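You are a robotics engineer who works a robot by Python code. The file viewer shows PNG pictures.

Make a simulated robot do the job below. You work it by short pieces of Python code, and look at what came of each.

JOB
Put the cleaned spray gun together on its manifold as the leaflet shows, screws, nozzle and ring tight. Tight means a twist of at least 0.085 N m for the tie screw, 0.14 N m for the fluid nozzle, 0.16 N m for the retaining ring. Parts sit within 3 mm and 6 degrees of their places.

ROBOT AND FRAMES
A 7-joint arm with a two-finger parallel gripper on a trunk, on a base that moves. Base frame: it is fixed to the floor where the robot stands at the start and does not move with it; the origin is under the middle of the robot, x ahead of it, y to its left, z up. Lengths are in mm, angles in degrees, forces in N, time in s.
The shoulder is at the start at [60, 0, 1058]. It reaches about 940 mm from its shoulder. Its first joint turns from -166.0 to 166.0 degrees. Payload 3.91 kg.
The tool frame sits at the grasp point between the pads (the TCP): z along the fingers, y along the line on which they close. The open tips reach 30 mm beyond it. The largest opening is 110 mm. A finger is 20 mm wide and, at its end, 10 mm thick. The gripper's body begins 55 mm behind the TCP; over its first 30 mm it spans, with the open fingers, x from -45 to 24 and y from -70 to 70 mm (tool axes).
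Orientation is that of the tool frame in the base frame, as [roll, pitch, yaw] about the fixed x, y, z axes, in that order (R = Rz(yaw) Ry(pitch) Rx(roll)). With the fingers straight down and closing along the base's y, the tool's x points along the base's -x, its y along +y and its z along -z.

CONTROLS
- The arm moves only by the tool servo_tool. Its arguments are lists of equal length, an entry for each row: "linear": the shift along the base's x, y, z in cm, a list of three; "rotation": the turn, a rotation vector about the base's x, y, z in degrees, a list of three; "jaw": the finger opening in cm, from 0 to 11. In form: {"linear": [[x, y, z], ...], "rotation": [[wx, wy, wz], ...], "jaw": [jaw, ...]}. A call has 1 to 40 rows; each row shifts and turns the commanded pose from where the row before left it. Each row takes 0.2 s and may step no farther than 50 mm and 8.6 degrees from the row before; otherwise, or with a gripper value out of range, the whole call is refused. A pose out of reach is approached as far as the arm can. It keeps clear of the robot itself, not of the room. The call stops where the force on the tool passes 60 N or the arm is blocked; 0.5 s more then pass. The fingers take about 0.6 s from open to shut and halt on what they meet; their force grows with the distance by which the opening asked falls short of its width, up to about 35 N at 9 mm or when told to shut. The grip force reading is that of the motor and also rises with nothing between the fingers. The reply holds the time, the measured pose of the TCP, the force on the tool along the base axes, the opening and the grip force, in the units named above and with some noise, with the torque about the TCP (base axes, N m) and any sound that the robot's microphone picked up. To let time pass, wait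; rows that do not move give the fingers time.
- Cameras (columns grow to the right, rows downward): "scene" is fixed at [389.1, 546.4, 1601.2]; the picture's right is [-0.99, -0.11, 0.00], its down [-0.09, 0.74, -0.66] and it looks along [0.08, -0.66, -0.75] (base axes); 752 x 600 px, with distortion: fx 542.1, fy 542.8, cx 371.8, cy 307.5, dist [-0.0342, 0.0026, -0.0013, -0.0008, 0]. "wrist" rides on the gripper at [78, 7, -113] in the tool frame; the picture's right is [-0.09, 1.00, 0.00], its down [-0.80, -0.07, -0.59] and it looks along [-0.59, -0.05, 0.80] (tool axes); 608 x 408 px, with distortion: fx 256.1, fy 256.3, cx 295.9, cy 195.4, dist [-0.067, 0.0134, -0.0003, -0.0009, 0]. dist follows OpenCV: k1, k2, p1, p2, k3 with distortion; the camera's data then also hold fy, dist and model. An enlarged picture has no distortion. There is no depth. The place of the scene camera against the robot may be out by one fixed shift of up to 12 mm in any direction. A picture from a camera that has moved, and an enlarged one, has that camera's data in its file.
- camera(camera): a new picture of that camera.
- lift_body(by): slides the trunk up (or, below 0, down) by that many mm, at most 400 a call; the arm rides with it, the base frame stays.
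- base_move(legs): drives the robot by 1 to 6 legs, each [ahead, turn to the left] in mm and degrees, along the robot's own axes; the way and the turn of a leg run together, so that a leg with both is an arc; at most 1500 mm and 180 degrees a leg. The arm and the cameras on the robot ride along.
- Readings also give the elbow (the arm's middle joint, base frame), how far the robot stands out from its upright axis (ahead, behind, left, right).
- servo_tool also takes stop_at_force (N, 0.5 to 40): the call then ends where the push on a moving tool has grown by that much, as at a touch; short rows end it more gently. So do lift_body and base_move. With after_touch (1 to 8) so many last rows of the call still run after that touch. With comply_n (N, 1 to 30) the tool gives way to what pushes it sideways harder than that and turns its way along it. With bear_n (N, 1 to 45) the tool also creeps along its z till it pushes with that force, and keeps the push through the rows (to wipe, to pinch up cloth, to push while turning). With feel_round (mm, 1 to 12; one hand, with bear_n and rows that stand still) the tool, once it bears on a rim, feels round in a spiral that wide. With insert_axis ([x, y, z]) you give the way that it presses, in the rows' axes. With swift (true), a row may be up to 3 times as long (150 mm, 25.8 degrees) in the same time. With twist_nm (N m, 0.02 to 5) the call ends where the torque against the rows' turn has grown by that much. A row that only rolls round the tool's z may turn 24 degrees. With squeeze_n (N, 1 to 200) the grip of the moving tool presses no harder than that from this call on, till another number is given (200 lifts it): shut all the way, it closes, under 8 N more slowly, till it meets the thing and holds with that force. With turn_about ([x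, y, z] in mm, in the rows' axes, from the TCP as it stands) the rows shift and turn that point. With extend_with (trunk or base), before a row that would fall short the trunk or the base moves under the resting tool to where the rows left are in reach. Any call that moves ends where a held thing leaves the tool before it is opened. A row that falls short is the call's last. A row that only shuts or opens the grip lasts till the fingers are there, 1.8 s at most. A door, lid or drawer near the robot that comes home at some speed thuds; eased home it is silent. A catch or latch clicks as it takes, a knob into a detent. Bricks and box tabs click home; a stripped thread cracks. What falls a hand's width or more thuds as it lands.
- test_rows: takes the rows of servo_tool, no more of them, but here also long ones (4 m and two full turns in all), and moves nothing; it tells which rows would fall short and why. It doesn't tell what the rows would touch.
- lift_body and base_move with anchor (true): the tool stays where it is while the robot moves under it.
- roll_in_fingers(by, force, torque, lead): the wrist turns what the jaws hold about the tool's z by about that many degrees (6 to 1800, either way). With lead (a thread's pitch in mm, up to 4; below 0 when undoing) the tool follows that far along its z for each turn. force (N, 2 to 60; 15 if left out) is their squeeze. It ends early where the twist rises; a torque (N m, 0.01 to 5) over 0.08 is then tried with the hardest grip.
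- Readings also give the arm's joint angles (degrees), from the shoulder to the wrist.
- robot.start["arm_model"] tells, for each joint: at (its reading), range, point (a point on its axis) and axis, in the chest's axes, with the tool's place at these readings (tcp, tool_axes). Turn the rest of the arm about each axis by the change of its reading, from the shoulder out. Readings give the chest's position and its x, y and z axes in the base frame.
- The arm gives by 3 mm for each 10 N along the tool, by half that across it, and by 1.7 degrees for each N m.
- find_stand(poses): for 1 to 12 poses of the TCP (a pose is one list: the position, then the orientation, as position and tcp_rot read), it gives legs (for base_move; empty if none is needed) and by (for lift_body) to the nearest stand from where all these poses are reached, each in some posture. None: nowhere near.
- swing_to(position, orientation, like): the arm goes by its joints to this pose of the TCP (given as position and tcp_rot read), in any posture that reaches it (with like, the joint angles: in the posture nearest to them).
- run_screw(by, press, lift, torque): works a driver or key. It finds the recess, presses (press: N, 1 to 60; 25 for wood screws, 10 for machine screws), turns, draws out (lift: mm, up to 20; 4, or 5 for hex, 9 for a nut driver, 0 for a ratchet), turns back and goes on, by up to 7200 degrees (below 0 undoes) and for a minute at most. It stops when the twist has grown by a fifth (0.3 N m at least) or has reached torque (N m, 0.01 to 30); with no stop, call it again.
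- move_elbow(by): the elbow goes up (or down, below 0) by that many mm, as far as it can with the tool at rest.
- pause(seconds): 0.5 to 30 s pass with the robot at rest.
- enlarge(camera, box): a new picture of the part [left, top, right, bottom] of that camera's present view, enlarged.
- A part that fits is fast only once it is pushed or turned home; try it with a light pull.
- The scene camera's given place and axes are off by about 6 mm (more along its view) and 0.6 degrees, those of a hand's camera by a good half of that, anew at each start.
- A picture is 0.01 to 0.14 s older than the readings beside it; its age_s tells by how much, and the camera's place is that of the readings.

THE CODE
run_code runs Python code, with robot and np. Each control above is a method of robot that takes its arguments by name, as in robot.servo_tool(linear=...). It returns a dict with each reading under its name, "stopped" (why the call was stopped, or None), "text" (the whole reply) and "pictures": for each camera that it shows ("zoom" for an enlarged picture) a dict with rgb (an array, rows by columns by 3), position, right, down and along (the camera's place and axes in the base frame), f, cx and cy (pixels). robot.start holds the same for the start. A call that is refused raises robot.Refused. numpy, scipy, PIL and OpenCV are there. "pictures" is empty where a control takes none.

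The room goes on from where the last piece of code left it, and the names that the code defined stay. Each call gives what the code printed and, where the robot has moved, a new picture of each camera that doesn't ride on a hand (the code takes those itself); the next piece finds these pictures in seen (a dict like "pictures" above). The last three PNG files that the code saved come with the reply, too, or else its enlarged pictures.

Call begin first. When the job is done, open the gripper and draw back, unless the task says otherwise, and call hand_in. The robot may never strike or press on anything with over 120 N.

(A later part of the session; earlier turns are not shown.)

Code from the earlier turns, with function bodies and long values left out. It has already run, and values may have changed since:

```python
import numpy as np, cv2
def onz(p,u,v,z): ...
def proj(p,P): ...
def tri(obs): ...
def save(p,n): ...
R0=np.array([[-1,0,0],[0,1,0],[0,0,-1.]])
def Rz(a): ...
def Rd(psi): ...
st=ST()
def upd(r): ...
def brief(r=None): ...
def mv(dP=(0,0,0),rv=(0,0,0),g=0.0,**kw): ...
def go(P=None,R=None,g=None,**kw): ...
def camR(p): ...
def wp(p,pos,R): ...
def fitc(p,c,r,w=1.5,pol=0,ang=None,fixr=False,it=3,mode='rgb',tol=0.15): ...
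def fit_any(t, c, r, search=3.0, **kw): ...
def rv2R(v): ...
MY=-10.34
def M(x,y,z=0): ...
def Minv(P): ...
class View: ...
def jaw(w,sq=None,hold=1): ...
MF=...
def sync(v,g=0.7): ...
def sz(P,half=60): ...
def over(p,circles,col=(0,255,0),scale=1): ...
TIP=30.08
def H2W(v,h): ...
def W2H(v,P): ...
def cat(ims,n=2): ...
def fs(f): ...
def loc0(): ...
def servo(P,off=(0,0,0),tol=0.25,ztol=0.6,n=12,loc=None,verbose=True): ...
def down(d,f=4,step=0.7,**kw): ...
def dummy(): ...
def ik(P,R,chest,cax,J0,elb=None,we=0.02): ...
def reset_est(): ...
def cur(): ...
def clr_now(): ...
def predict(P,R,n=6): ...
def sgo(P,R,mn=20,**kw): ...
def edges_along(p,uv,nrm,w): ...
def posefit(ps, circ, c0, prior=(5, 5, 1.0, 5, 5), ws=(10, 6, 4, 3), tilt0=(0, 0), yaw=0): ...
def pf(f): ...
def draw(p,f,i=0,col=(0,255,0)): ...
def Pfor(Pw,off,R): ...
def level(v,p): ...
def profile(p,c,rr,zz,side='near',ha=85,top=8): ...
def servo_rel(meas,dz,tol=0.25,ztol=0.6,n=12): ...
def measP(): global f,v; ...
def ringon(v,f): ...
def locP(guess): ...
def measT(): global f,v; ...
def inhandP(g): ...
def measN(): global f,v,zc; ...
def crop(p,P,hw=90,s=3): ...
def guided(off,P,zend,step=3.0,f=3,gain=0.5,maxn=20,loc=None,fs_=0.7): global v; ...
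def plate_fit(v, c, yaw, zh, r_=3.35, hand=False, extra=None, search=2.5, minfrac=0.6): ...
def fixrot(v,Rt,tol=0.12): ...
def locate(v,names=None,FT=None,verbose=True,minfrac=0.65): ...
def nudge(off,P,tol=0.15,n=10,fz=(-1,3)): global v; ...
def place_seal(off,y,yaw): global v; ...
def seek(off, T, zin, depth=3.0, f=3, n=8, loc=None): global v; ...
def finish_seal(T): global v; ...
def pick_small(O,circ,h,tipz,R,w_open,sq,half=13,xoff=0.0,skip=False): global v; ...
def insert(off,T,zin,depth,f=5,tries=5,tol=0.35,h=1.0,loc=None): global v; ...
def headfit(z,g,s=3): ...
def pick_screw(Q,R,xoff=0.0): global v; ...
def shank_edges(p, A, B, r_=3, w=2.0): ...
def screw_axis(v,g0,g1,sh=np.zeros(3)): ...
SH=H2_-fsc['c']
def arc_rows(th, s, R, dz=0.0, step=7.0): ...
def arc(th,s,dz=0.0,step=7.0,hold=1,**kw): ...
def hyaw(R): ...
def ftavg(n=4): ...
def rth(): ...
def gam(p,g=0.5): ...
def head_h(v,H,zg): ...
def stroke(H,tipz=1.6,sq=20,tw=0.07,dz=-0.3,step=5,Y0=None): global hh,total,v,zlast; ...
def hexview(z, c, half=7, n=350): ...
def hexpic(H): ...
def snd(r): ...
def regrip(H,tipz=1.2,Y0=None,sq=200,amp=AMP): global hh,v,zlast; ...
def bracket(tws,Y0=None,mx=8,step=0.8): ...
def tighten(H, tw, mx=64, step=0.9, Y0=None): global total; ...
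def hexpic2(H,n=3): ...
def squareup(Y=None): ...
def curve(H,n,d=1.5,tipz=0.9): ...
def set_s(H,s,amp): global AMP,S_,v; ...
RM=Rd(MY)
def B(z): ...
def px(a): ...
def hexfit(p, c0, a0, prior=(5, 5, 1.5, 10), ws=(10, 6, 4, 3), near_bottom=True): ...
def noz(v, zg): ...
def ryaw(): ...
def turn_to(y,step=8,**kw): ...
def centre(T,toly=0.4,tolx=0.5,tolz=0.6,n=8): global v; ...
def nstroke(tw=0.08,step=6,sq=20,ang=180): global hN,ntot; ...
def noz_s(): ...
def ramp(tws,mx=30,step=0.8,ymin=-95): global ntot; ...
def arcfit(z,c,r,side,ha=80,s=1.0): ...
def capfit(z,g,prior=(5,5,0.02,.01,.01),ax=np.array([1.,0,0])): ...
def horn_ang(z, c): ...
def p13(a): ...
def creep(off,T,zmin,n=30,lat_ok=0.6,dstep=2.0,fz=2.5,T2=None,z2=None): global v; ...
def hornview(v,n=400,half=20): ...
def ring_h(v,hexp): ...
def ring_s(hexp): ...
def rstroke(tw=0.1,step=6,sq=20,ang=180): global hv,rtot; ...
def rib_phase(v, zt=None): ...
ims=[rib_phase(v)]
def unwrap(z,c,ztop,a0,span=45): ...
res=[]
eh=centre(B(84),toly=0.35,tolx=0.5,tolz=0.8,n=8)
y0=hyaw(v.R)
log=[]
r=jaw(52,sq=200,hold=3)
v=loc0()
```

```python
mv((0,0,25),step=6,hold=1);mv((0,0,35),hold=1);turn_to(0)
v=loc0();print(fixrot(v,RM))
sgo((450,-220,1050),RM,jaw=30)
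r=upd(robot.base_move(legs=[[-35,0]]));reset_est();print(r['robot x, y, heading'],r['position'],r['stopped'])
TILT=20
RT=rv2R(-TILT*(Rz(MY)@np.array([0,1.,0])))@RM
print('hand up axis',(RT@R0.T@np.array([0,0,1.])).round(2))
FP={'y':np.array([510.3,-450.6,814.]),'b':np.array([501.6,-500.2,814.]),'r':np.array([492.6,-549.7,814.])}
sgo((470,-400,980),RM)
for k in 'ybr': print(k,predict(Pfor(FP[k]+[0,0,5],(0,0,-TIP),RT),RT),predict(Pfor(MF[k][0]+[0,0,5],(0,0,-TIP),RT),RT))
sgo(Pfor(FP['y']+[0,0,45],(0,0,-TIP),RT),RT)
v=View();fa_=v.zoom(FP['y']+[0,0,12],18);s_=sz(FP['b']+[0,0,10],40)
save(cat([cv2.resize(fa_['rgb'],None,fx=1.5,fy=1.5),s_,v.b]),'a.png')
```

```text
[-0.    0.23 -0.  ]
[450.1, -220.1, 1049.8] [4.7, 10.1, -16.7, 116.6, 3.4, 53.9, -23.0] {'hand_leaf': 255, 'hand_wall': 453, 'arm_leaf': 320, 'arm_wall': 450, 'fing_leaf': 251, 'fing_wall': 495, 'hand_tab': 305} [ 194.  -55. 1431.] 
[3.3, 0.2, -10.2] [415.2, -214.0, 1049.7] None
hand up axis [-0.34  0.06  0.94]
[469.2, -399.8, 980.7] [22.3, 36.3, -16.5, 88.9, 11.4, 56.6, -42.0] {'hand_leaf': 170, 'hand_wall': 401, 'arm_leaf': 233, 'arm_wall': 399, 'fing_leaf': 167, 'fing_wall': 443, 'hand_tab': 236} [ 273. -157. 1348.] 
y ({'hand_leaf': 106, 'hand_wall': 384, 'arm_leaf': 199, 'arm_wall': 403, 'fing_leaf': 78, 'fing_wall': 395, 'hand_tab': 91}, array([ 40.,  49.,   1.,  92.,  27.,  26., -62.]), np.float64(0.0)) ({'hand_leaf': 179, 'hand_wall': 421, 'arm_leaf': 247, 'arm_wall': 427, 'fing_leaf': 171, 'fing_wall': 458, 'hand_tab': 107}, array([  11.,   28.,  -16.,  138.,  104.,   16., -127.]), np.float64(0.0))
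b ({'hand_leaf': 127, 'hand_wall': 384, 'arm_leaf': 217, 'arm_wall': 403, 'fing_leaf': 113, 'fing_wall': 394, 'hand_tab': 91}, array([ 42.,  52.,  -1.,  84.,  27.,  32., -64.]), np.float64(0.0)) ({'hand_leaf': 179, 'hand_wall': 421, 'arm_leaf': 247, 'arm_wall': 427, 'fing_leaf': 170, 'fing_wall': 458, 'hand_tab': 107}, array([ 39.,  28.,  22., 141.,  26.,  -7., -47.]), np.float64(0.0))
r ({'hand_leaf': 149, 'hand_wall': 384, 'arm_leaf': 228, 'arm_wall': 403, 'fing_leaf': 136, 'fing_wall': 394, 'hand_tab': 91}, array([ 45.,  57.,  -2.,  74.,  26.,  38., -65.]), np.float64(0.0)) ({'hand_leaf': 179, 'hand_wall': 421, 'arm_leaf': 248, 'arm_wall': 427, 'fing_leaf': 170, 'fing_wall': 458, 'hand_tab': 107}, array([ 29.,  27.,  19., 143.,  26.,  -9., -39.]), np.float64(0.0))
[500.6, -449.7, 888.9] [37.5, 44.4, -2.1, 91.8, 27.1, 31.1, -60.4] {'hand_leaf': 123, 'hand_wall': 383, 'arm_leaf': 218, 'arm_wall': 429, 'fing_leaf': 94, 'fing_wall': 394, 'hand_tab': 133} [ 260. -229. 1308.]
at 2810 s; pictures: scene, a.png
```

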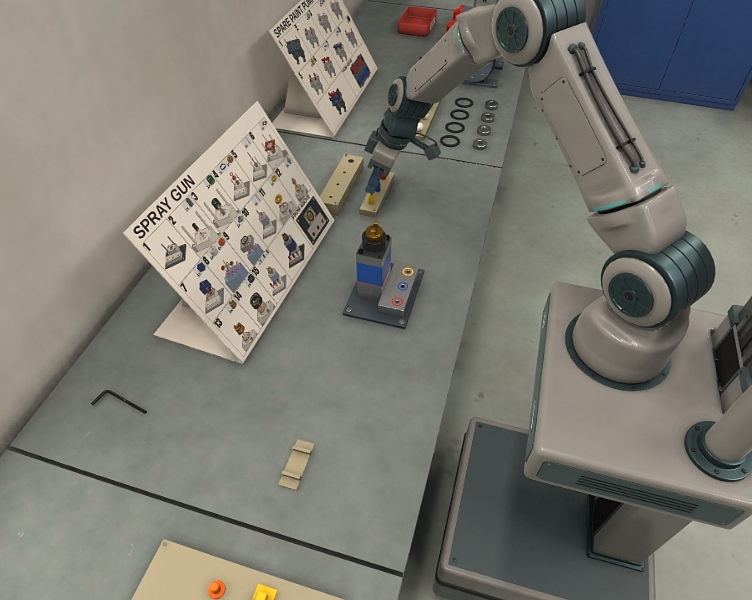

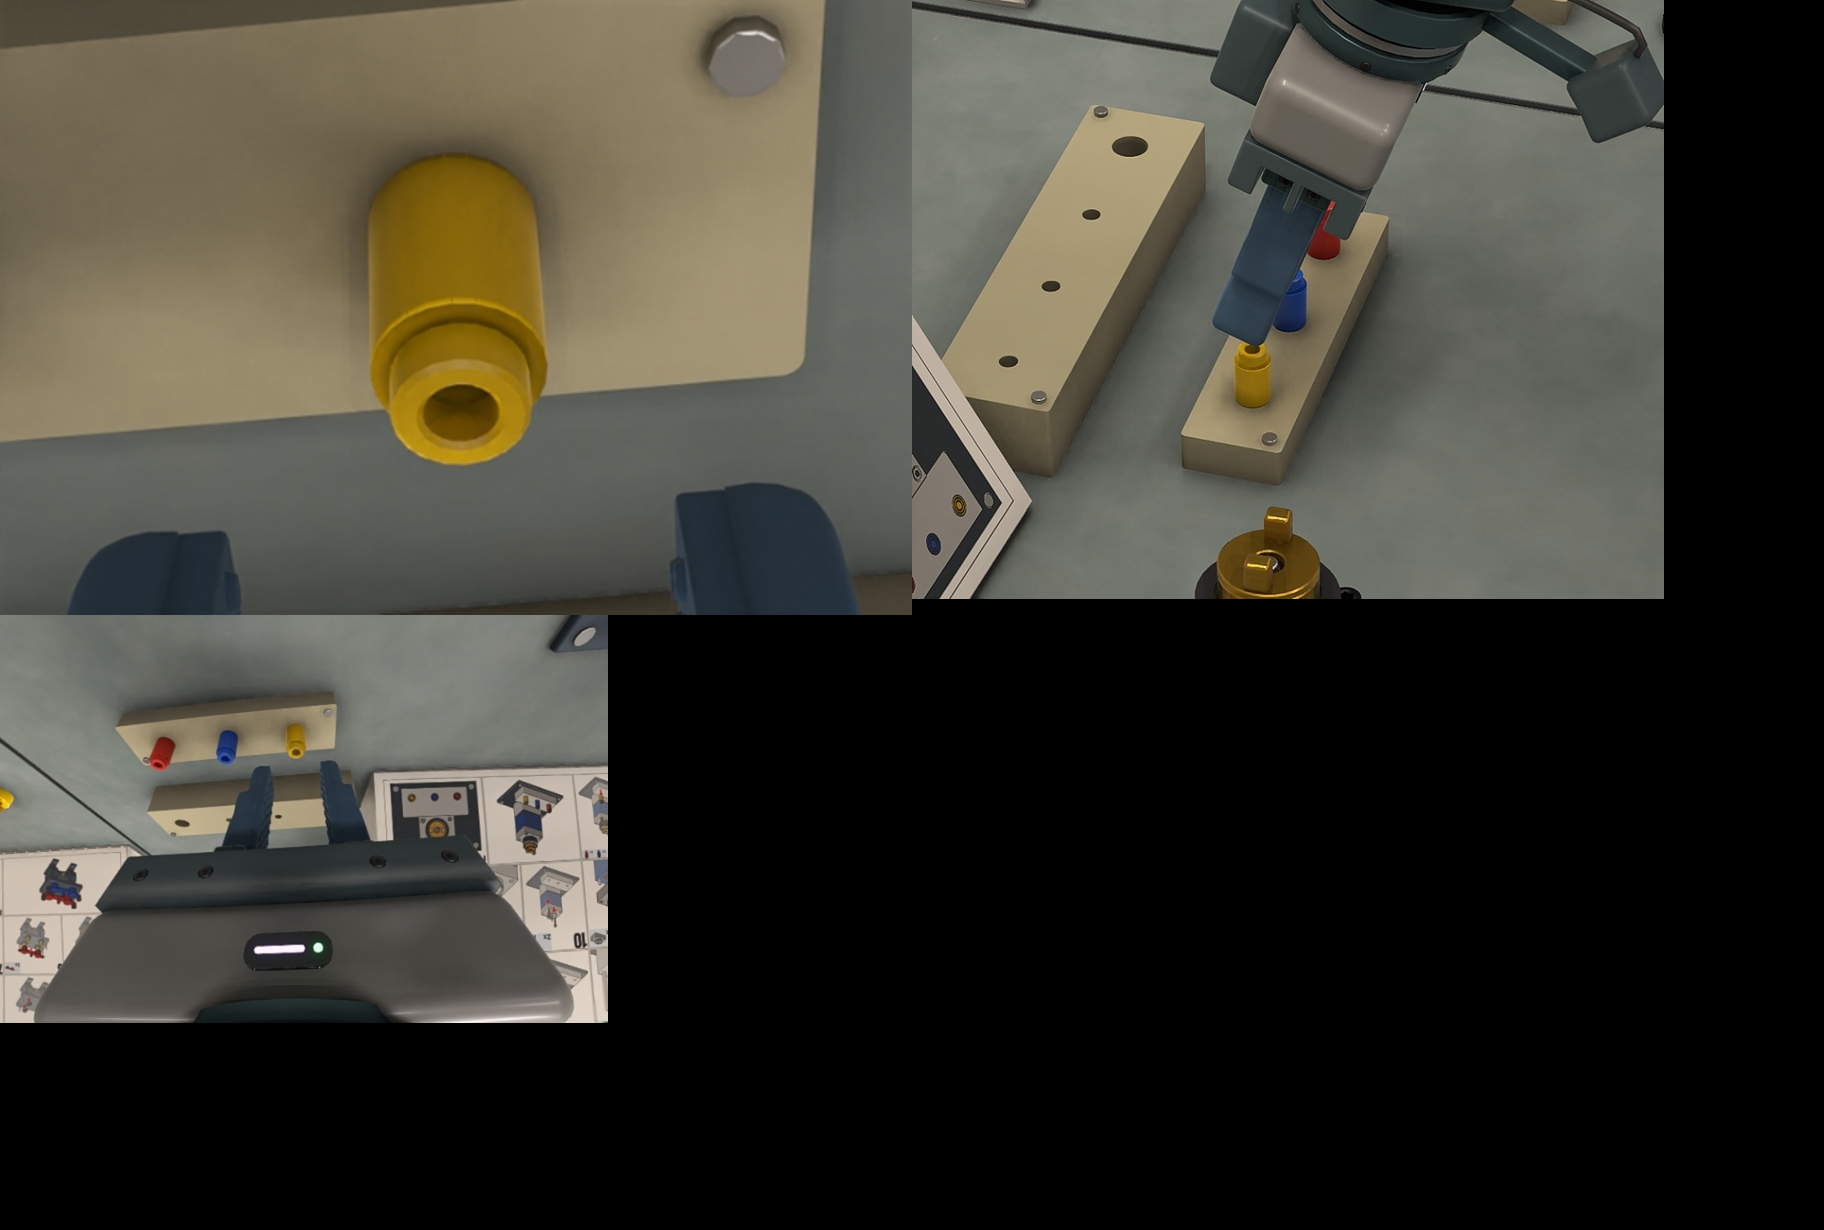

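```python
J0,ch,cax=cur()
for dz in (0,-120,-200,-280):
    out=[]
    for P in (Pfor(FP['r']+[0,0,5],(0,0,-TIP),RT),Pfor(MF['y'][0]+[0,0,5],(0,0,-TIP),RT),Pfor(MF['r'][0]+[0,0,5],(0,0,-TIP),RT)):
        J=np.array([25,20,0,110,10,30,-30.])
        for it in range(3): J,e=ik(P,RT,ch+[0,0,dz],cax,J)
        out.append((J.round(0).tolist(),round(e,1)))
    print(dz,out)
z=fa_;g=FP['y']
ft=fit_any(z,g+[0,0,22.3],5.2,2.5);print('top',fs(ft))
fh=fit_any(z,ft['c'],3.0,1.0);print('hole',fs(fh))
s2=sz(FP['r']+[0,0,10],20)
A=onz(z,*px((371,365)),814+17.5);Bb=onz(z,*px((548,365)),814+17.5);print('body r',np.linalg.norm(A-Bb)/2)
for zz in (16,17,18,19): print(zz,fs(arcfit(z,[ft['c'][0],ft['c'][1],814+zz],6.6,'near',70,s=0.8)))
print('foot',fs(arcfit(z,[ft['c'][0],ft['c'][1],814.3],6.6,'near',60,s=1.5)))
dummy()
```

```text
0 [([51.0, 57.0, 9.0, 74.0, 12.0, 36.0, -56.0], np.float64(0.0)), ([44.0, 28.0, 20.0, 138.0, 4.0, -3.0, -31.0], np.float64(0.0)), ([24.0, 26.0, 13.0, 143.0, 11.0, -8.0, -24.0], np.float64(0.0))]
-120 [([49.0, 47.0, 5.0, 71.0, 14.0, 48.0, -54.0], np.float64(0.0)), ([31.0, 8.0, 6.0, 135.0, 23.0, 20.0, -46.0], np.float64(0.0)), ([17.0, 5.0, 6.0, 140.0, 12.0, 16.0, -22.0], np.float64(0.0))]
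-200 [([48.0, 43.0, 3.0, 66.0, 14.0, 58.0, -52.0], np.float64(0.0)), ([25.0, -1.0, -1.0, 129.0, 15.0, 34.0, -37.0], np.float64(0.0)), ([19.0, -5.0, 8.0, 133.0, 9.0, 32.0, -18.0], np.float64(0.0))]
-280 [([47.0, 41.0, 2.0, 56.0, 14.0, 69.0, -49.0], np.float64(0.0)), ([25.0, -6.0, -1.0, 120.0, 11.0, 48.0, -32.0], np.float64(0.0)), ([21.0, -10.0, 8.0, 124.0, 8.0, 47.0, -17.0], np.float64(0.0))]
top c=[ 511.57 -450.85  836.3 ] r=5.53 frac=0.9 sd=0.056
hole c=[ 511.57 -450.86  836.3 ] r=2.98 frac=1.0 sd=0.016
body r 7.030540351576223
16 c=[ 513.18 -451.24  830.  ] r=7.15 frac=0.96 sd=0.066
17 c=[ 512.29 -451.03  831.  ] r=7.11 frac=0.96 sd=0.063
18 c=[ 511.41 -450.82  832.  ] r=7.06 frac=0.96 sd=0.065
19 c=[ 510.9  -450.69  833.  ] r=5.49 frac=1.0 sd=0.023
foot c=[ 510.59 -450.65  814.3 ] r=6.59 frac=0.82 sd=0.075
at 2810 s; pictures: a.png
```

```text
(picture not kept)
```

```python
va=v;zA={k:va.zoom(FP[k]+[0,0,14],14) for k in 'ybr'}
mv((0,0,50),hold=1)
r=upd(robot.lift_body(by=-170,anchor=True));brief();reset_est();print(r['chest position'],r['elbow'])
R2=Rd(MY-80)
sgo(np.array([FP['b'][0],FP['b'][1],930.]),R2)
v=View();zB={k:v.zoom(FP[k]+[0,0,14],14) for k in 'ybr'}
for k in 'ybr':
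    ob=[]
    for z in (zA[k],zB[k]):
        ft=fit_any(z,FP[k]+[0,0,23],5.5,3.0)
        if not ft: continue
        fh=fit_any(z,ft['c'],3.0,1.0);ob.append((z,*proj(z,fh['c'])[0]));print(k,fs(ft),fs(fh))
    if len(ob)==2: X,res=tri(ob);print('   ->',X.round(2),res)
save(cat([zA[k] for k in 'ybr']+[zB[k] for k in 'ybr'],3),'a.png')
```

```text
t=2814.3 P=[499.8, -449.4, 937.6] rot=[180.0, 19.6, 169.7] F=[-0.6, -0.8, 0.3] T=[0.03, 0.01, -0.02] w=29.5 g=0.1 J=[32.9, 29.5, -9.2, 79.3, 20.3, 57.8, -49.0]  
[4.5, -1.3, 893.8] [219.5, -168.4, 1206.6]
[500.9, -498.9, 929.3] [26.3, 48.9, -28.5, 48.0, 20.8, 86.7, 33.2] {'hand_leaf': 121, 'hand_wall': 331, 'arm_leaf': 192, 'arm_wall': 349, 'fing_leaf': 137, 'fing_wall': 374, 'hand_tab': 184} [ 300. -210. 1119.] 
y c=[ 510.96 -450.72  837.  ] r=5.51 frac=0.93 sd=0.056 c=[ 510.96 -450.71  837.  ] r=2.97 frac=1.0 sd=0.018
y c=[ 509.66 -449.72  837.  ] r=5.61 frac=0.87 sd=0.095 c=[ 509.67 -449.88  837.  ] r=2.97 frac=1.0 sd=0.016
   -> [ 509.64 -450.04  838.41] [0.36, 0.36]
b c=[ 501.94 -500.1   837.  ] r=5.48 frac=0.91 sd=0.053 c=[ 501.96 -500.11  837.  ] r=2.97 frac=1.0 sd=0.015
b c=[ 500.69 -499.38  837.  ] r=5.50 frac=0.8 sd=0.067 c=[ 500.69 -499.38  837.  ] r=2.97 frac=1.0 sd=0.014
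   -> [ 500.7  -499.03  838.45] [0.21, 0.21]
r c=[ 492.93 -549.49  837.  ] r=5.49 frac=0.92 sd=0.053 c=[ 492.94 -549.51  837.  ] r=2.95 frac=1.0 sd=0.033
r c=[ 491.8 -548.8  837. ] r=5.46 frac=0.83 sd=0.058 c=[ 491.8  -548.85  837.  ] r=2.97 frac=1.0 sd=0.019
   -> [ 491.87 -548.11  838.34] [0.09, 0.09]
at 2817 s; pictures: scene, a.png
```

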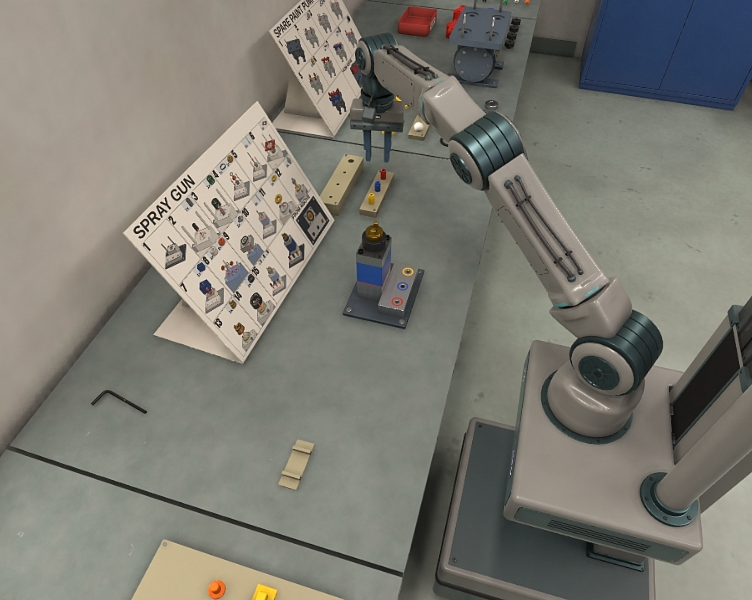

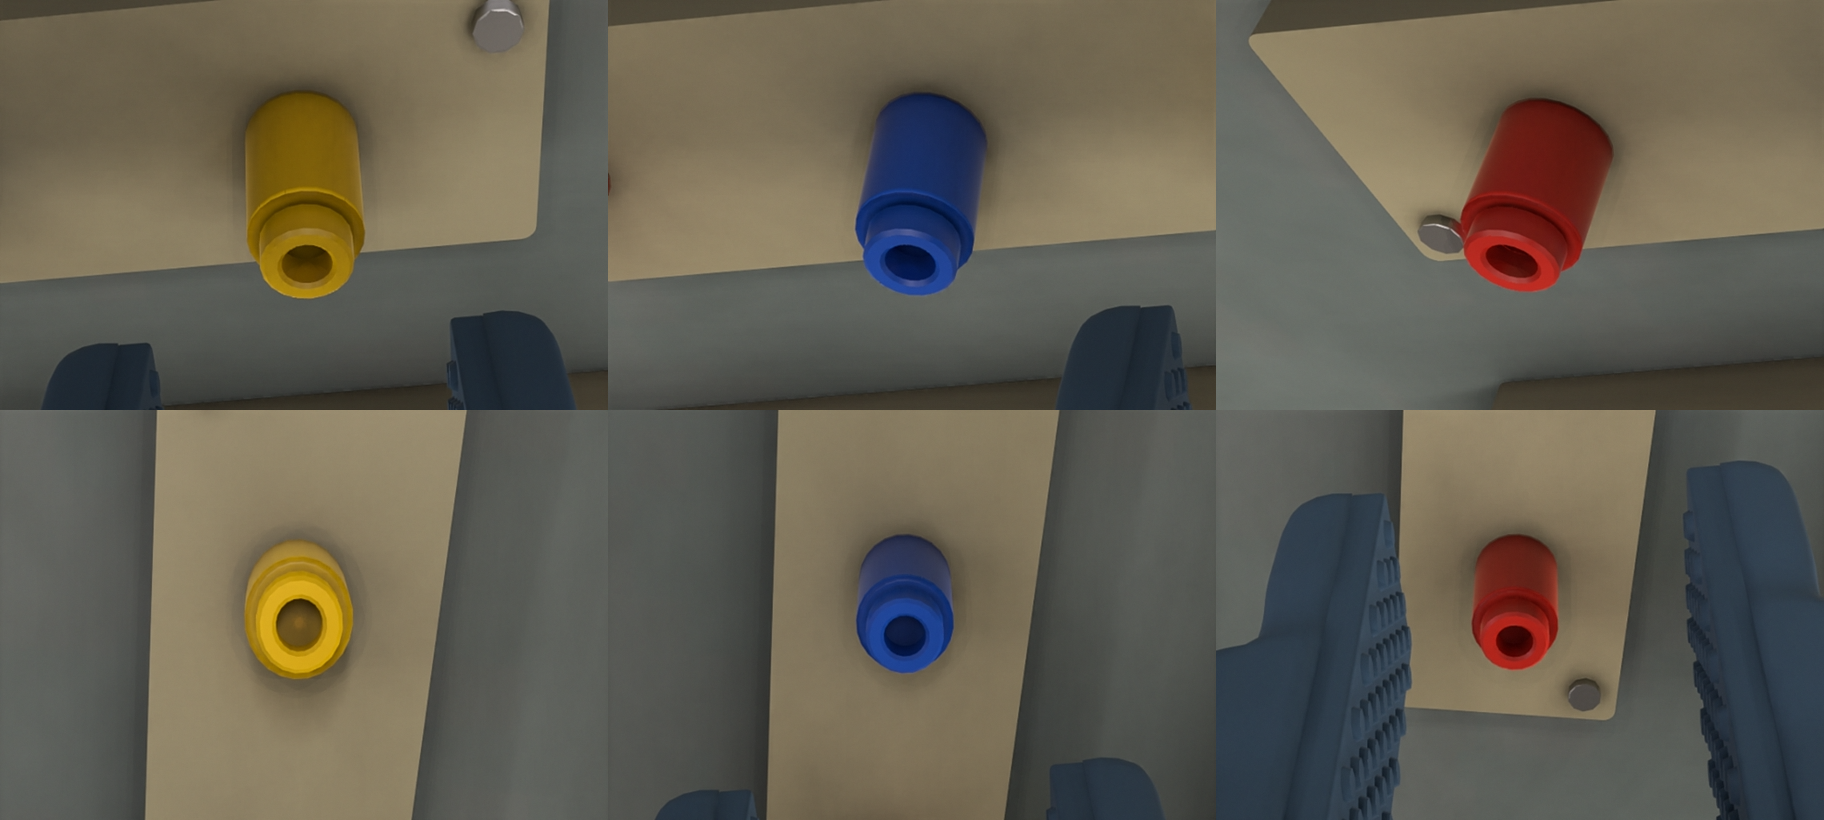

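```python
FP={'y':np.array([509.8,-450.2,815.5]),'b':np.array([500.9,-499.3,815.5]),'r':np.array([492.0,-548.5,815.5])}
FC=[(5.5,22.6,'far',85),(2.97,22.6,'near',80),(7.0,0.3,'near',70)]
XM=Rz(MY)@np.array([1.,0,0])
def fitfit(v,g,prior=(5,5,2,.01,.01)):
    z=v.zoom(g+[0,0,10],16);fh=fit_any(z,g+[0,0,22.6],2.97,3.0);c=fh['c']-[0,0,22.6] if fh else g
    return z,posefit(z,FC,c,prior=prior,ws=(7,5,3))
def pick_fit(k):
    global v,offF
    Q=FP[k].copy();G=np.array([0,0,6.])+2*XM
    sgo(Pfor(Q+G+[0,0,45],(0,-0.1,-TIP),RT),RT,jaw=24,squeeze_n=200)
    go(Pfor(Q+G+[0,0,24],(0,-0.1,-TIP),RT),RT,step=8)
    v=View();z,f=fitfit(v,Q);print(pf(f));Q=f['c']
    r=mv(Q+G+[0,0,4]-H2W(v,(0,-0.1,-TIP)),step=3,hold=2,stop_at_force=3)
    for i in range(9):
        v=View();z,f=fitfit(v,Q);Q=f['c'];e=Q+G-H2W(v,(0,-0.1,-TIP));em=Rz(MY).T@e
        if abs(em[1])<0.35 and abs(em[0])<0.9 and abs(em[2])<0.9: break
        r=mv(np.where(abs(e)>1.5,0.9,0.5)*e,step=1.5,hold=2,stop_at_force=3)
        if r['stopped']: print('stop',r['force'])
    print(i,em.round(2),pf(f));h0=W2H(v,Q)
    jaw(18);jaw(0,sq=30,hold=4);brief()
    r=mv((0,0,18),step=1.2,hold=2,stop_at_force=10);brief()
    v=View();z2,f2=fitfit(v,H2W(v,h0),prior=(5,5,2,3,3));offF=W2H(v,f2['c']);print('held',pf(f2),offF.round(2),'before',h0.round(2))
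    s_=sz(f2['c'],20);save(cat([draw(z,f),draw(z2,f2),crop(s_,f2['c'],100,3)]),'a.png')
pick_fit('y')
```

```text
[501.9, -449.0, 894.7] [34.7, 31.1, -5.8, 83.9, 20.0, 50.8, -49.7] {'hand_leaf': 125, 'hand_wall': 383, 'arm_leaf': 219, 'arm_wall': 428, 'fing_leaf': 97, 'fing_wall': 393, 'hand_tab': 138} [ 223. -176. 1200.] 
c=[ 511.28 -451.13  814.45] tilt=[-0. -0.] frac=0.91 sd=0.35
2 [ 0.28 -0.   -0.13] c=[ 511.4  -451.03  815.12] tilt=[-0. -0.] frac=0.9 sd=0.44
t=2827.7 P=[503.7, -450.1, 849.2] rot=[-180.0, 20.2, 169.8] F=[0.08, 0.1, 0.44] T=[-0.04, 0.01, 0.0] w=12.7 g=25.2 J=[34.7, 33.9, -5.9, 87.0, 22.5, 45.4, -53.1]  ["joints allow a turn about the tool's z of: [250.0, -170.0]"]
t=2831.3 P=[502.1, -447.9, 867.7] rot=[-180.0, 20.1, 169.8] F=[-0.34, 0.56, -0.31] T=[0.0, -0.02, 0.03] w=12.7 g=24.8 J=[34.5, 32.7, -6.3, 86.0, 21.8, 47.6, -52.2]  ["joints allow a turn about the tool's z of: [250.0, -170.0]"]
held c=[ 508.13 -449.21  834.38] tilt=[0.4 0.5] frac=0.72 sd=0.46 [ -5.17   0.08 -32.87] before [ -3.72  -0.09 -35.24]
at 2831 s; pictures: scene, a.png
```

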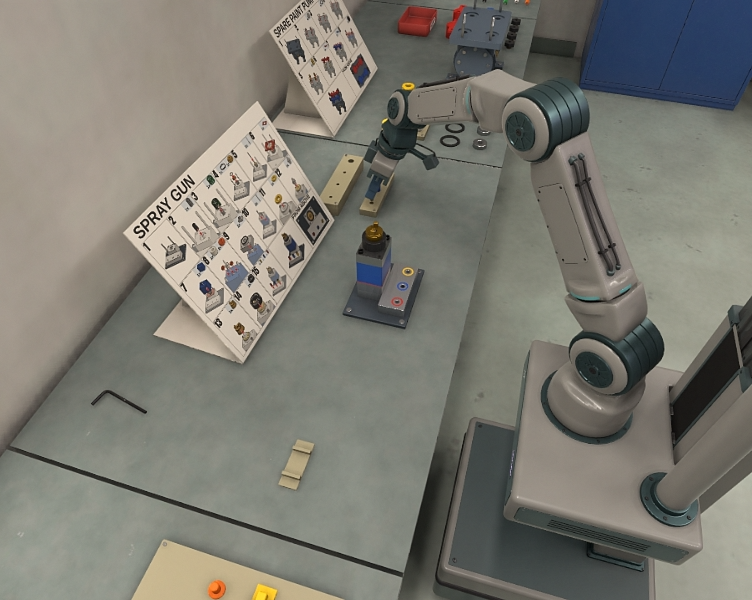

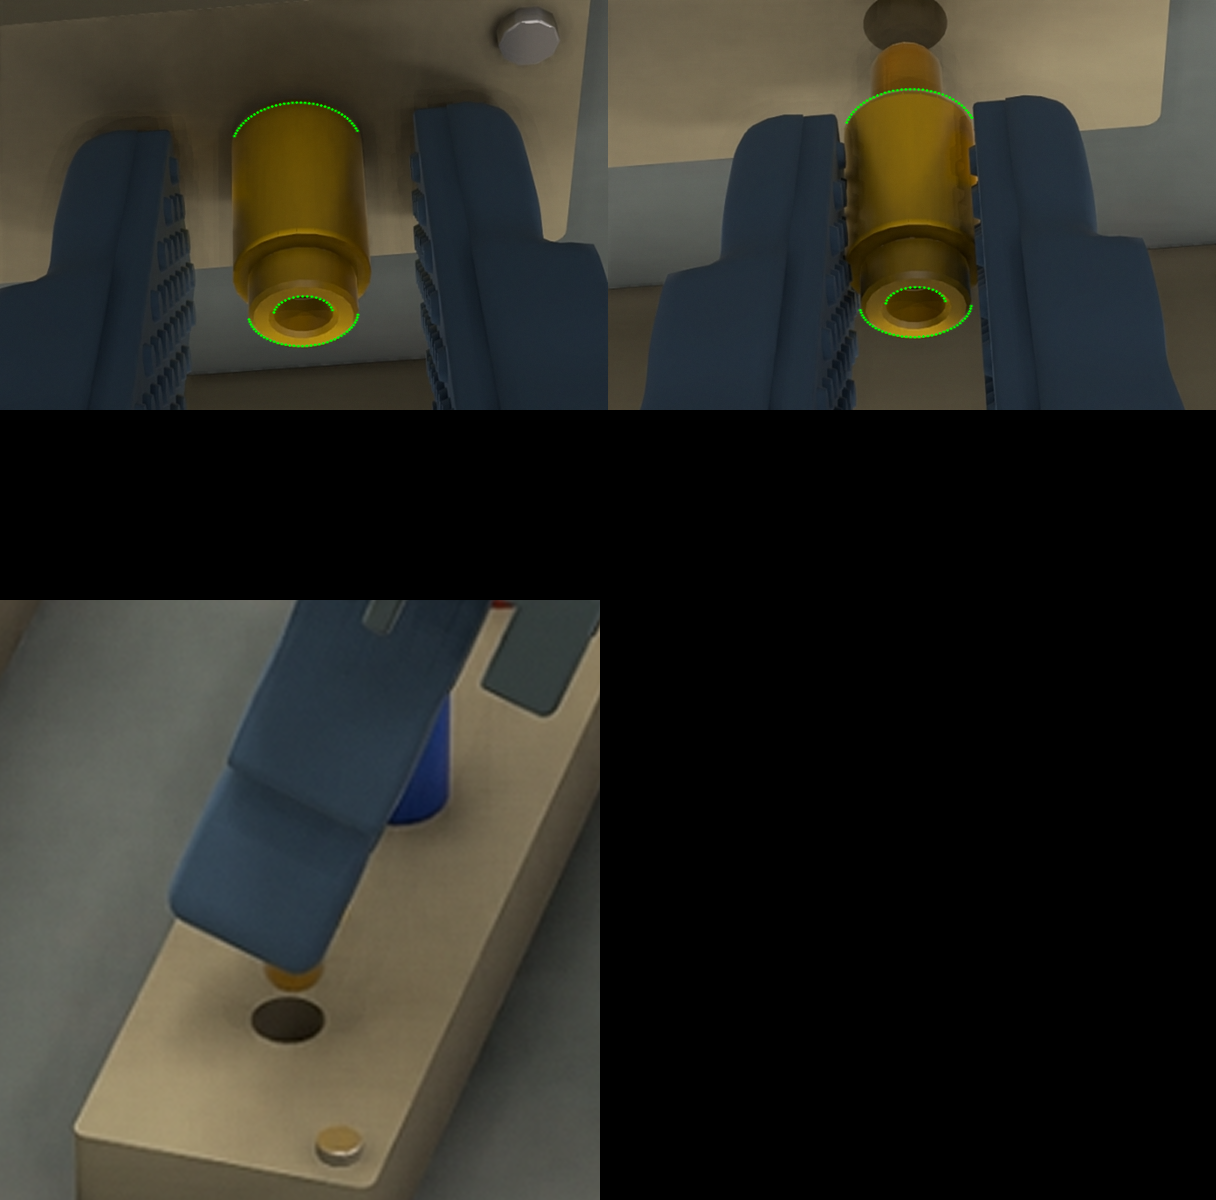

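```python
def to_port(k,off):
    global v
    T=MF[k][0];m=Minv(T)
    mv((0,0,70),hold=1)
    sgo(Pfor(M(-66,-130,60),off,RT),RT)
    sgo(Pfor(M(-64,m[1],45),off,RT),RT,step=15)
    v=locate(View());print(fixrot(v,RT));sync(v)
    v=servo(T+[0,0,24],off,tol=0.6,ztol=1.0,n=5);v=locate(View());return v
offF=(offF+np.array([-3.72,-0.09,-35.24]))/2
v=to_port('y',offF);T=MF['y'][0]
c=H2W(v,offF);zw=v.zoom(c-[0,0,6],22);s_=sz(T+[0,0,10],20);s2=wp(s_,s_['position']+SH,camR(s_));s3=crop(s2,T+[0,0,12],110,4)
fr=fit_any(s2,T,10.95,1.5);print('ring by scene',(fr['c']-T).round(2),fs(fr))
save(cat([cv2.resize(over(zw,[(c,7.0),(c-[0,0,10],4.0),(T,4.2)]),None,fx=1.5,fy=1.5),over(s3,[(c,7.0),(c-[0,0,10],4.0),(T,4.2)])]),'a.png');save(v.b,'b.png')
```

```text
[380.6, -304.4, 942.3] [31.2, 1.8, -7.1, 117.4, 17.5, 46.0, -48.9] {'hand_leaf': 271, 'hand_wall': 528, 'arm_leaf': 364, 'arm_wall': 573, 'fing_leaf': 234, 'fing_wall': 538, 'hand_tab': 186} [  97.  -48. 1272.] 
[396.3, -219.8, 929.0] [25.2, -4.0, -1.0, 126.3, 13.4, 40.3, -35.2] {'hand_leaf': 269, 'hand_wall': 528, 'arm_leaf': 363, 'arm_wall': 574, 'fing_leaf': 232, 'fing_wall': 538, 'hand_tab': 173} [  72.  -19. 1275.] 
loc ['y', 'b', 'r', 'ra', 'rb', 'rc', 'g1'] corr [-0.54  0.13 -0.46 -0.05  0.05  0.06] cost 6.8 M [-73.26 -42.81  78.2 ] tilt [ -3.67 -19.74   0.12]
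[ 0.1   0.06 -0.11]
servo [[7.82, -0.65, -40.61], [-0.97, -1.03, -0.93], [-0.25, -0.06, -0.76]] n 6
loc ['y', 'b', 'r', 'ra', 'rb', 'rc'] corr [ 0.58 -0.19 -0.15 -0.01 -0.01  0.02] cost 4.6 M [-65.23 -41.96  38.42] tilt [ -3.64 -19.74   0.13]
ring by scene [-0.35  0.86  0.  ] c=[ 410.71 -220.21  829.45] r=10.95 frac=0.99 sd=0.075
at 2839 s; pictures: scene, a.png, b.png
```

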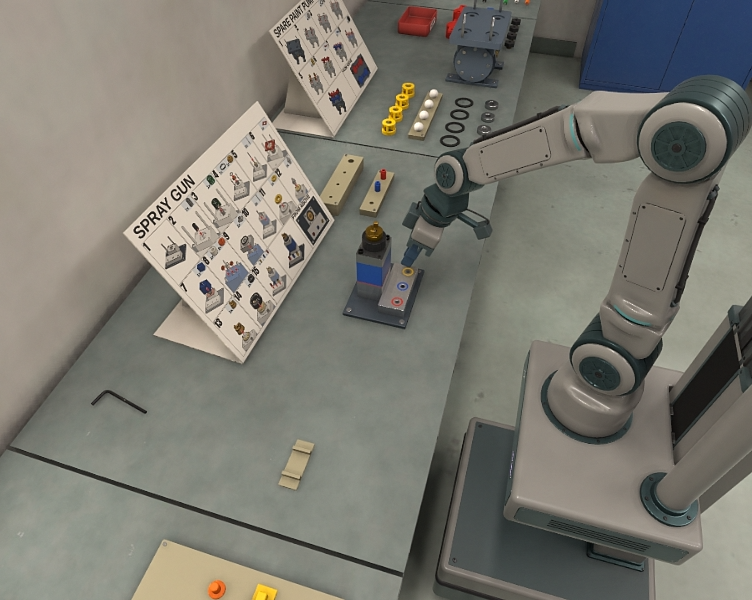

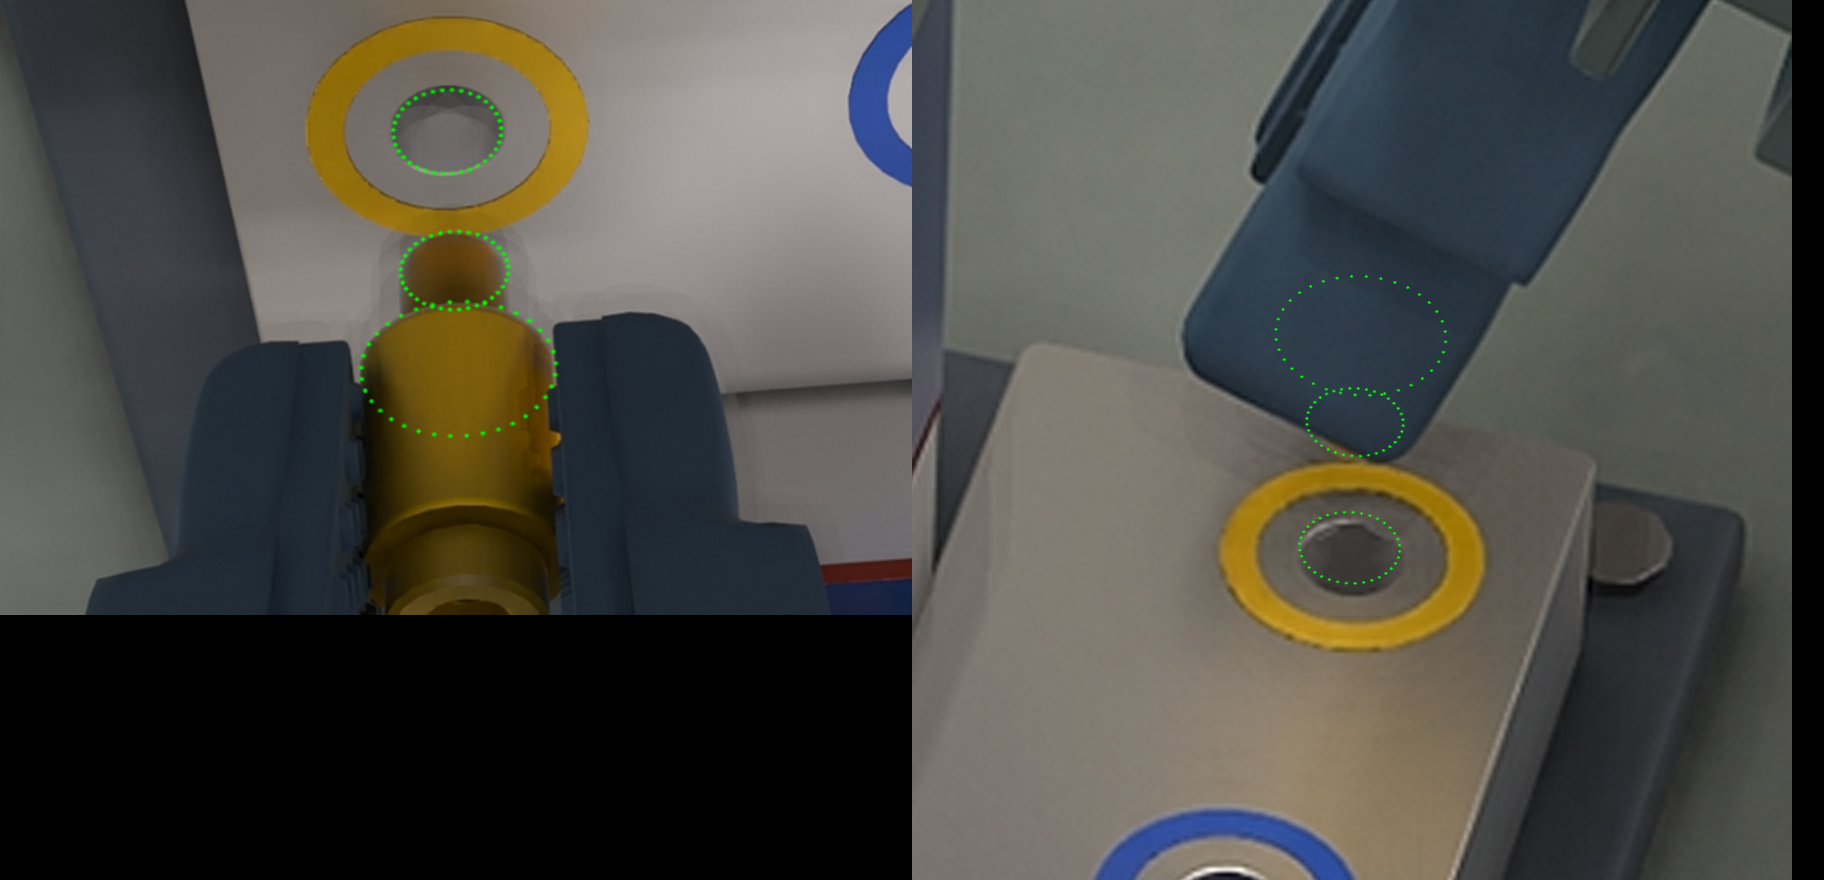

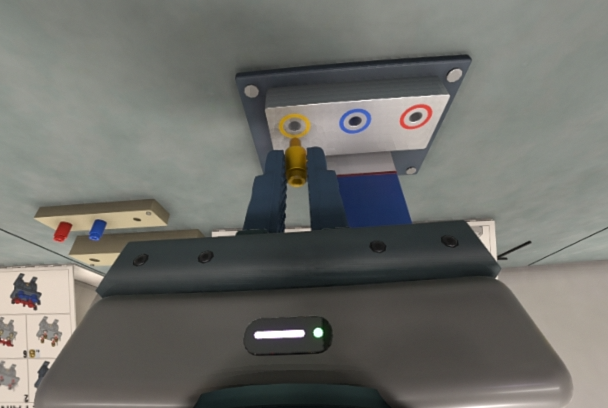

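```python
YM=Rz(MY)@np.array([0,1.,0])
def stubfit(v,c):
    z=v.zoom(c,8);a=np.degrees(np.arctan2(*(c-z['position'])[[1,0]]))+180
    return z,fitc(z,c,3.8,w=0.8,ang=a+np.arange(-80,81,3.),tol=0.15)
zs,fs1=stubfit(v,c-[0,0,9.8]);print(fs(fs1),(fs1['c']-c).round(2))
mv(21*YM*(-1)*0+13*YM+[0,0,-8],hold=2,step=3,stop_at_force=3)
r=down(10,2.0,step=0.5)
v=locate(View());c=H2W(v,offF);print('body underside above block',(c-T)[2].round(2),upd(robot.pause(seconds=0.8))['mean force'])
zw=v.zoom(c-[0,0,4],14);z2,f2=fitfit(v,c,prior=(5,5,2,3,3));print(pf(f2),W2H(v,f2['c']).round(2))
s_=sz(c,20)
save(cat([cv2.resize(over(zs,[(fs1['c'],fs1['r'])]),None,fx=1.4,fy=1.4),cv2.resize(over(zw,[(c,7.0),(c-[0,0,10],3.8)]),None,fx=1.4,fy=1.4),crop(s_,c,100,3)]),'a.png')
```

```text
c=[ 411.13 -221.12  844.43] r=3.67 frac=0.96 sd=0.079 [-0.18 -0.11 -9.8 ]
down 10 -> [408.2, -206.5, 874.0] F [0.4, -0.5, 0.7] w 12.7 STOP stopped in row 14: the force on the tool changed by as much as was ask []
loc ['y', 'b', 'r', 'ra', 'rb', 'rc'] corr [ 0.2   0.2  -0.42 -0.04  0.07  0.03] cost 4.0 M [-64.31 -28.57  24.29] tilt [ -3.67 -19.74   0.14]
body underside above block 10.66 [-0.08, 0.22, 0.12]
c=[ 415.52 -209.18  840.81] tilt=[1.4 0.5] frac=0.39 sd=0.53 [ -3.17  -0.99 -33.77]
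at 2845 s; pictures: scene, a.png
```

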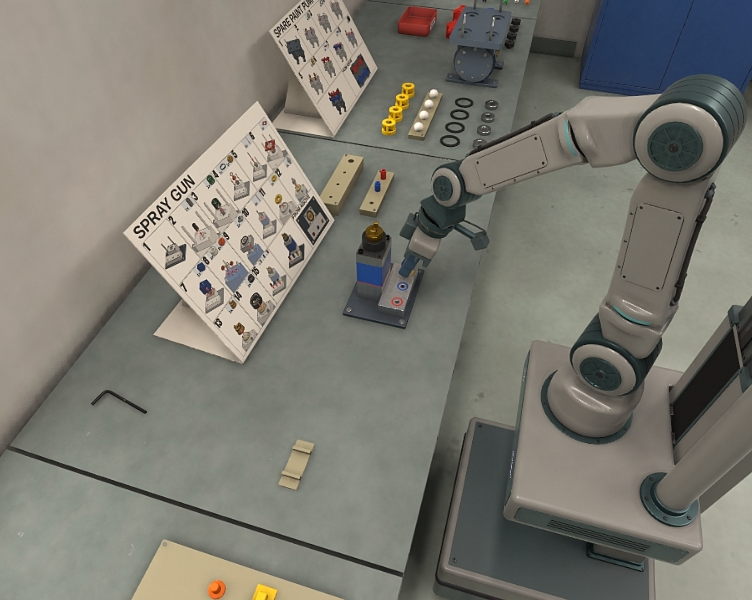

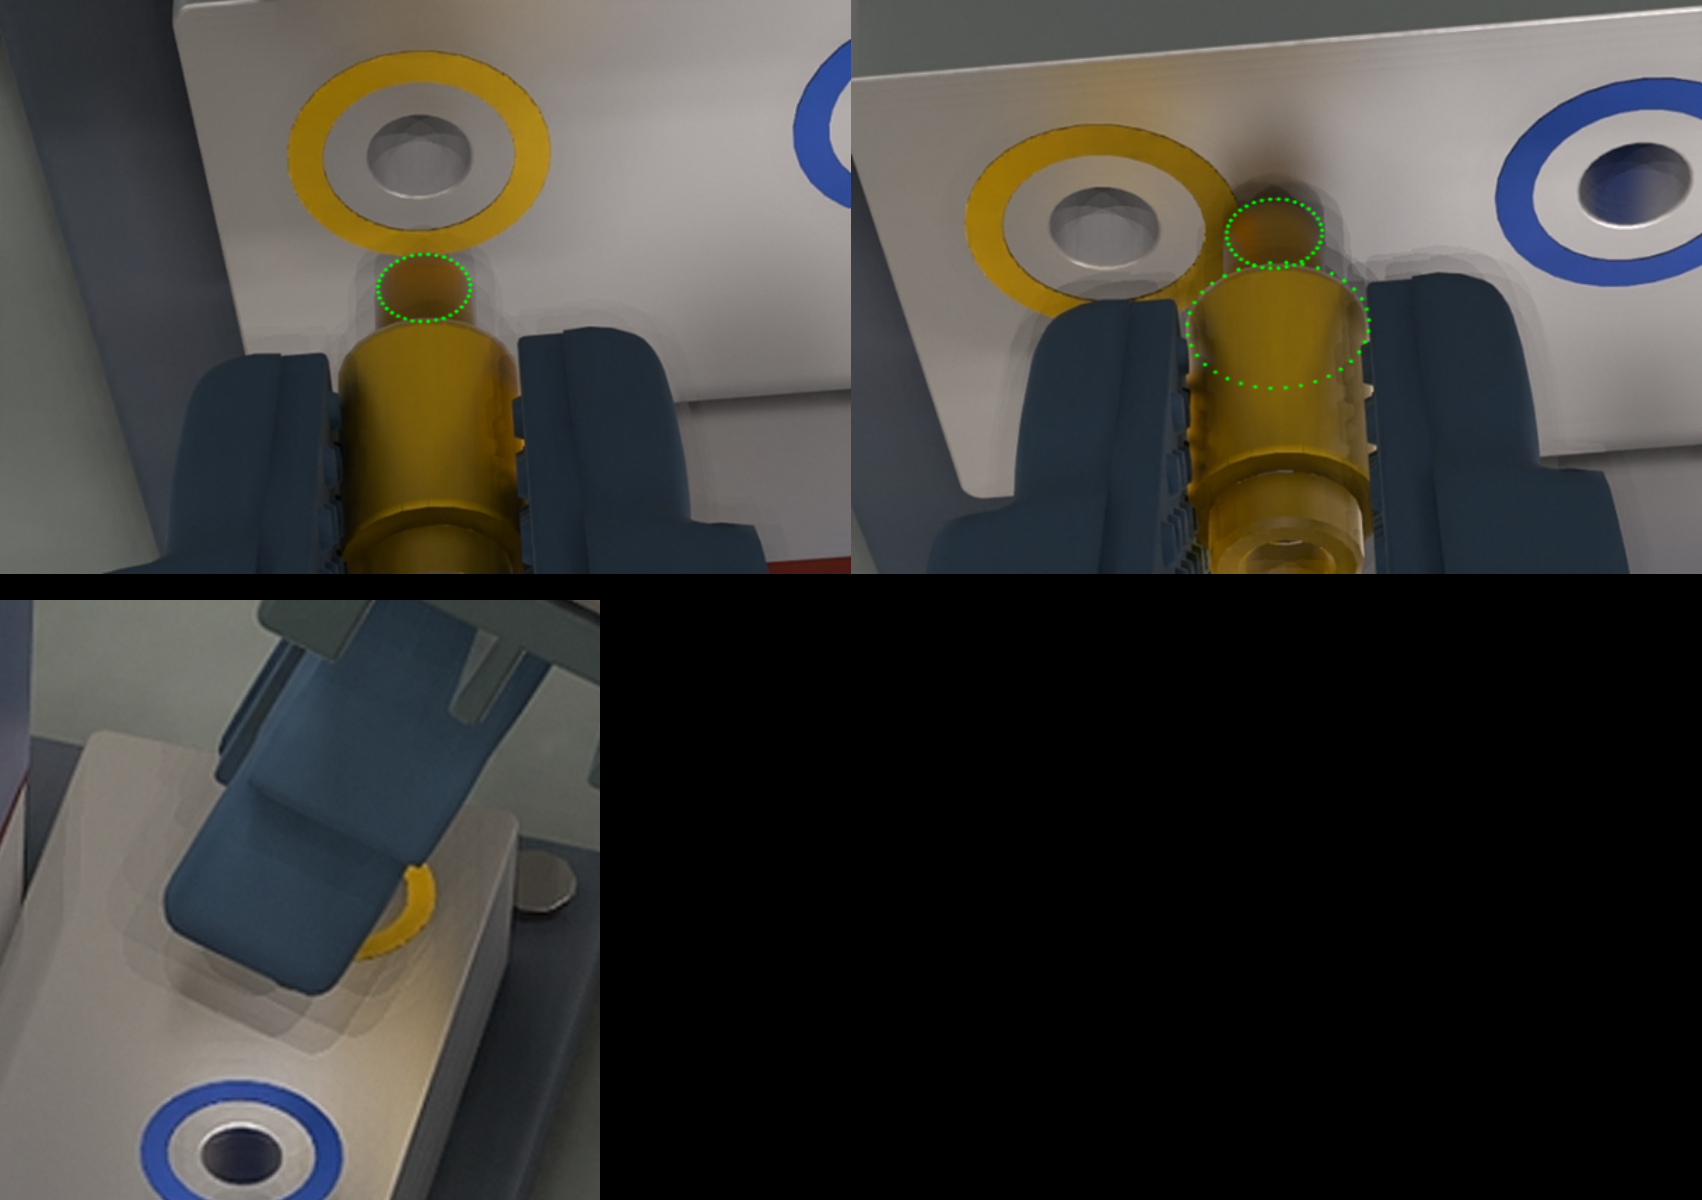

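```python
offF=W2H(v,H2W(v,offF)+0.2*XM-0.1*YM-[0,0,0.3])
mv((0,0,3),hold=1,step=2)
v=servo(T+[0,0,13],offF,tol=0.5,ztol=0.8,n=5)
def fcreep(off,T,zmin,n=24,lat_ok=0.45,dstep=1.6,fz=2.5,zin=8.5):
    global v
    for k in range(n):
        v=loc0();e=H2W(v,off)-T
        F=np.array(upd(robot.pause(seconds=0.6))['mean force']);lat=np.linalg.norm(e[:2]);print(e.round(2),F)
        inside=e[2]<zin
        if e[2]<zmin or (F[2]>fz and (lat<0.3 or inside)): break
        dz=0.5 if F[2]>fz else (-dstep if (lat<lat_ok or inside) else (-0.5 if e[2]>11.3 else 0))
        r=mv((-0.45*e[0],-0.45*e[1],dz),step=0.5,hold=2,stop_at_force=4)
        if snd(r): print(snd(r))
    return e,F
e,F=fcreep(offF,T,0.2)
c=H2W(v,offF);zw=v.zoom(c+[0,0,4],16);s_=sz(c,20)
save(cat([cv2.resize(zw['rgb'],None,fx=1.4,fy=1.4),crop(s_,c+[0,0,8],100,3)]),'a.png')
```

```text
servo [[-3.64, -13.11, -0.2], '..5..', [-0.44, -0.62, -0.68], [0.79, -0.37, -0.43]] n 6
[-0.82  0.39 13.47] [ 0.35 -0.32 -0.23]
[-0.67  0.45 12.31] [-0.01 -0.12 -0.34]
[ 0.38  0.6  12.22] [ 0.07  0.01 -0.56]
[ 0.36  0.67 11.07] [ 0.02 -0.33 -0.05]
[ 0.35  0.66 11.16] [-0.28 -0.07 -0.31]
[ 0.39  0.66 11.12] [0.11 0.09 0.04]
[ 0.09 -0.9  11.46] [ 0.2   0.29 -0.29]
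[ 0.02 -0.83 11.45] [-0.19  0.19 -0.26]
[-1.1   0.11 10.39] [-0.09 -0.05 -0.03]
[ 0.02  0.22 11.3 ] [ 0.14 -0.24 -0.37]
[-0.82  0.13 10.05] [ 0.43 -0.03  0.44]
[-0.82  0.12 10.03] [ 0.29 -0.03  0.41]
[0.74 0.3  9.28] [-0.23 -0.02 -0.44]
[-0.28  0.2   9.28] [ 0.25 -0.22 -0.08]
[ 0.37 -0.43  7.4 ] [-0.05  0.09 -0.19]
[-0.18 -0.27  5.65] [ 0.47 -0.16  0.  ]
[-0.07 -0.23  4.48] [0.11 0.17 0.21]
[-0.02 -0.51  2.22] [0.33 1.61 0.16]
[ 0.1  -0.37  1.22] [0.02 0.67 0.1 ]
[ 0.78  0.34 -0.46] [-0.96 -0.84 -0.55]
at 2881 s; pictures: scene, a.png
```

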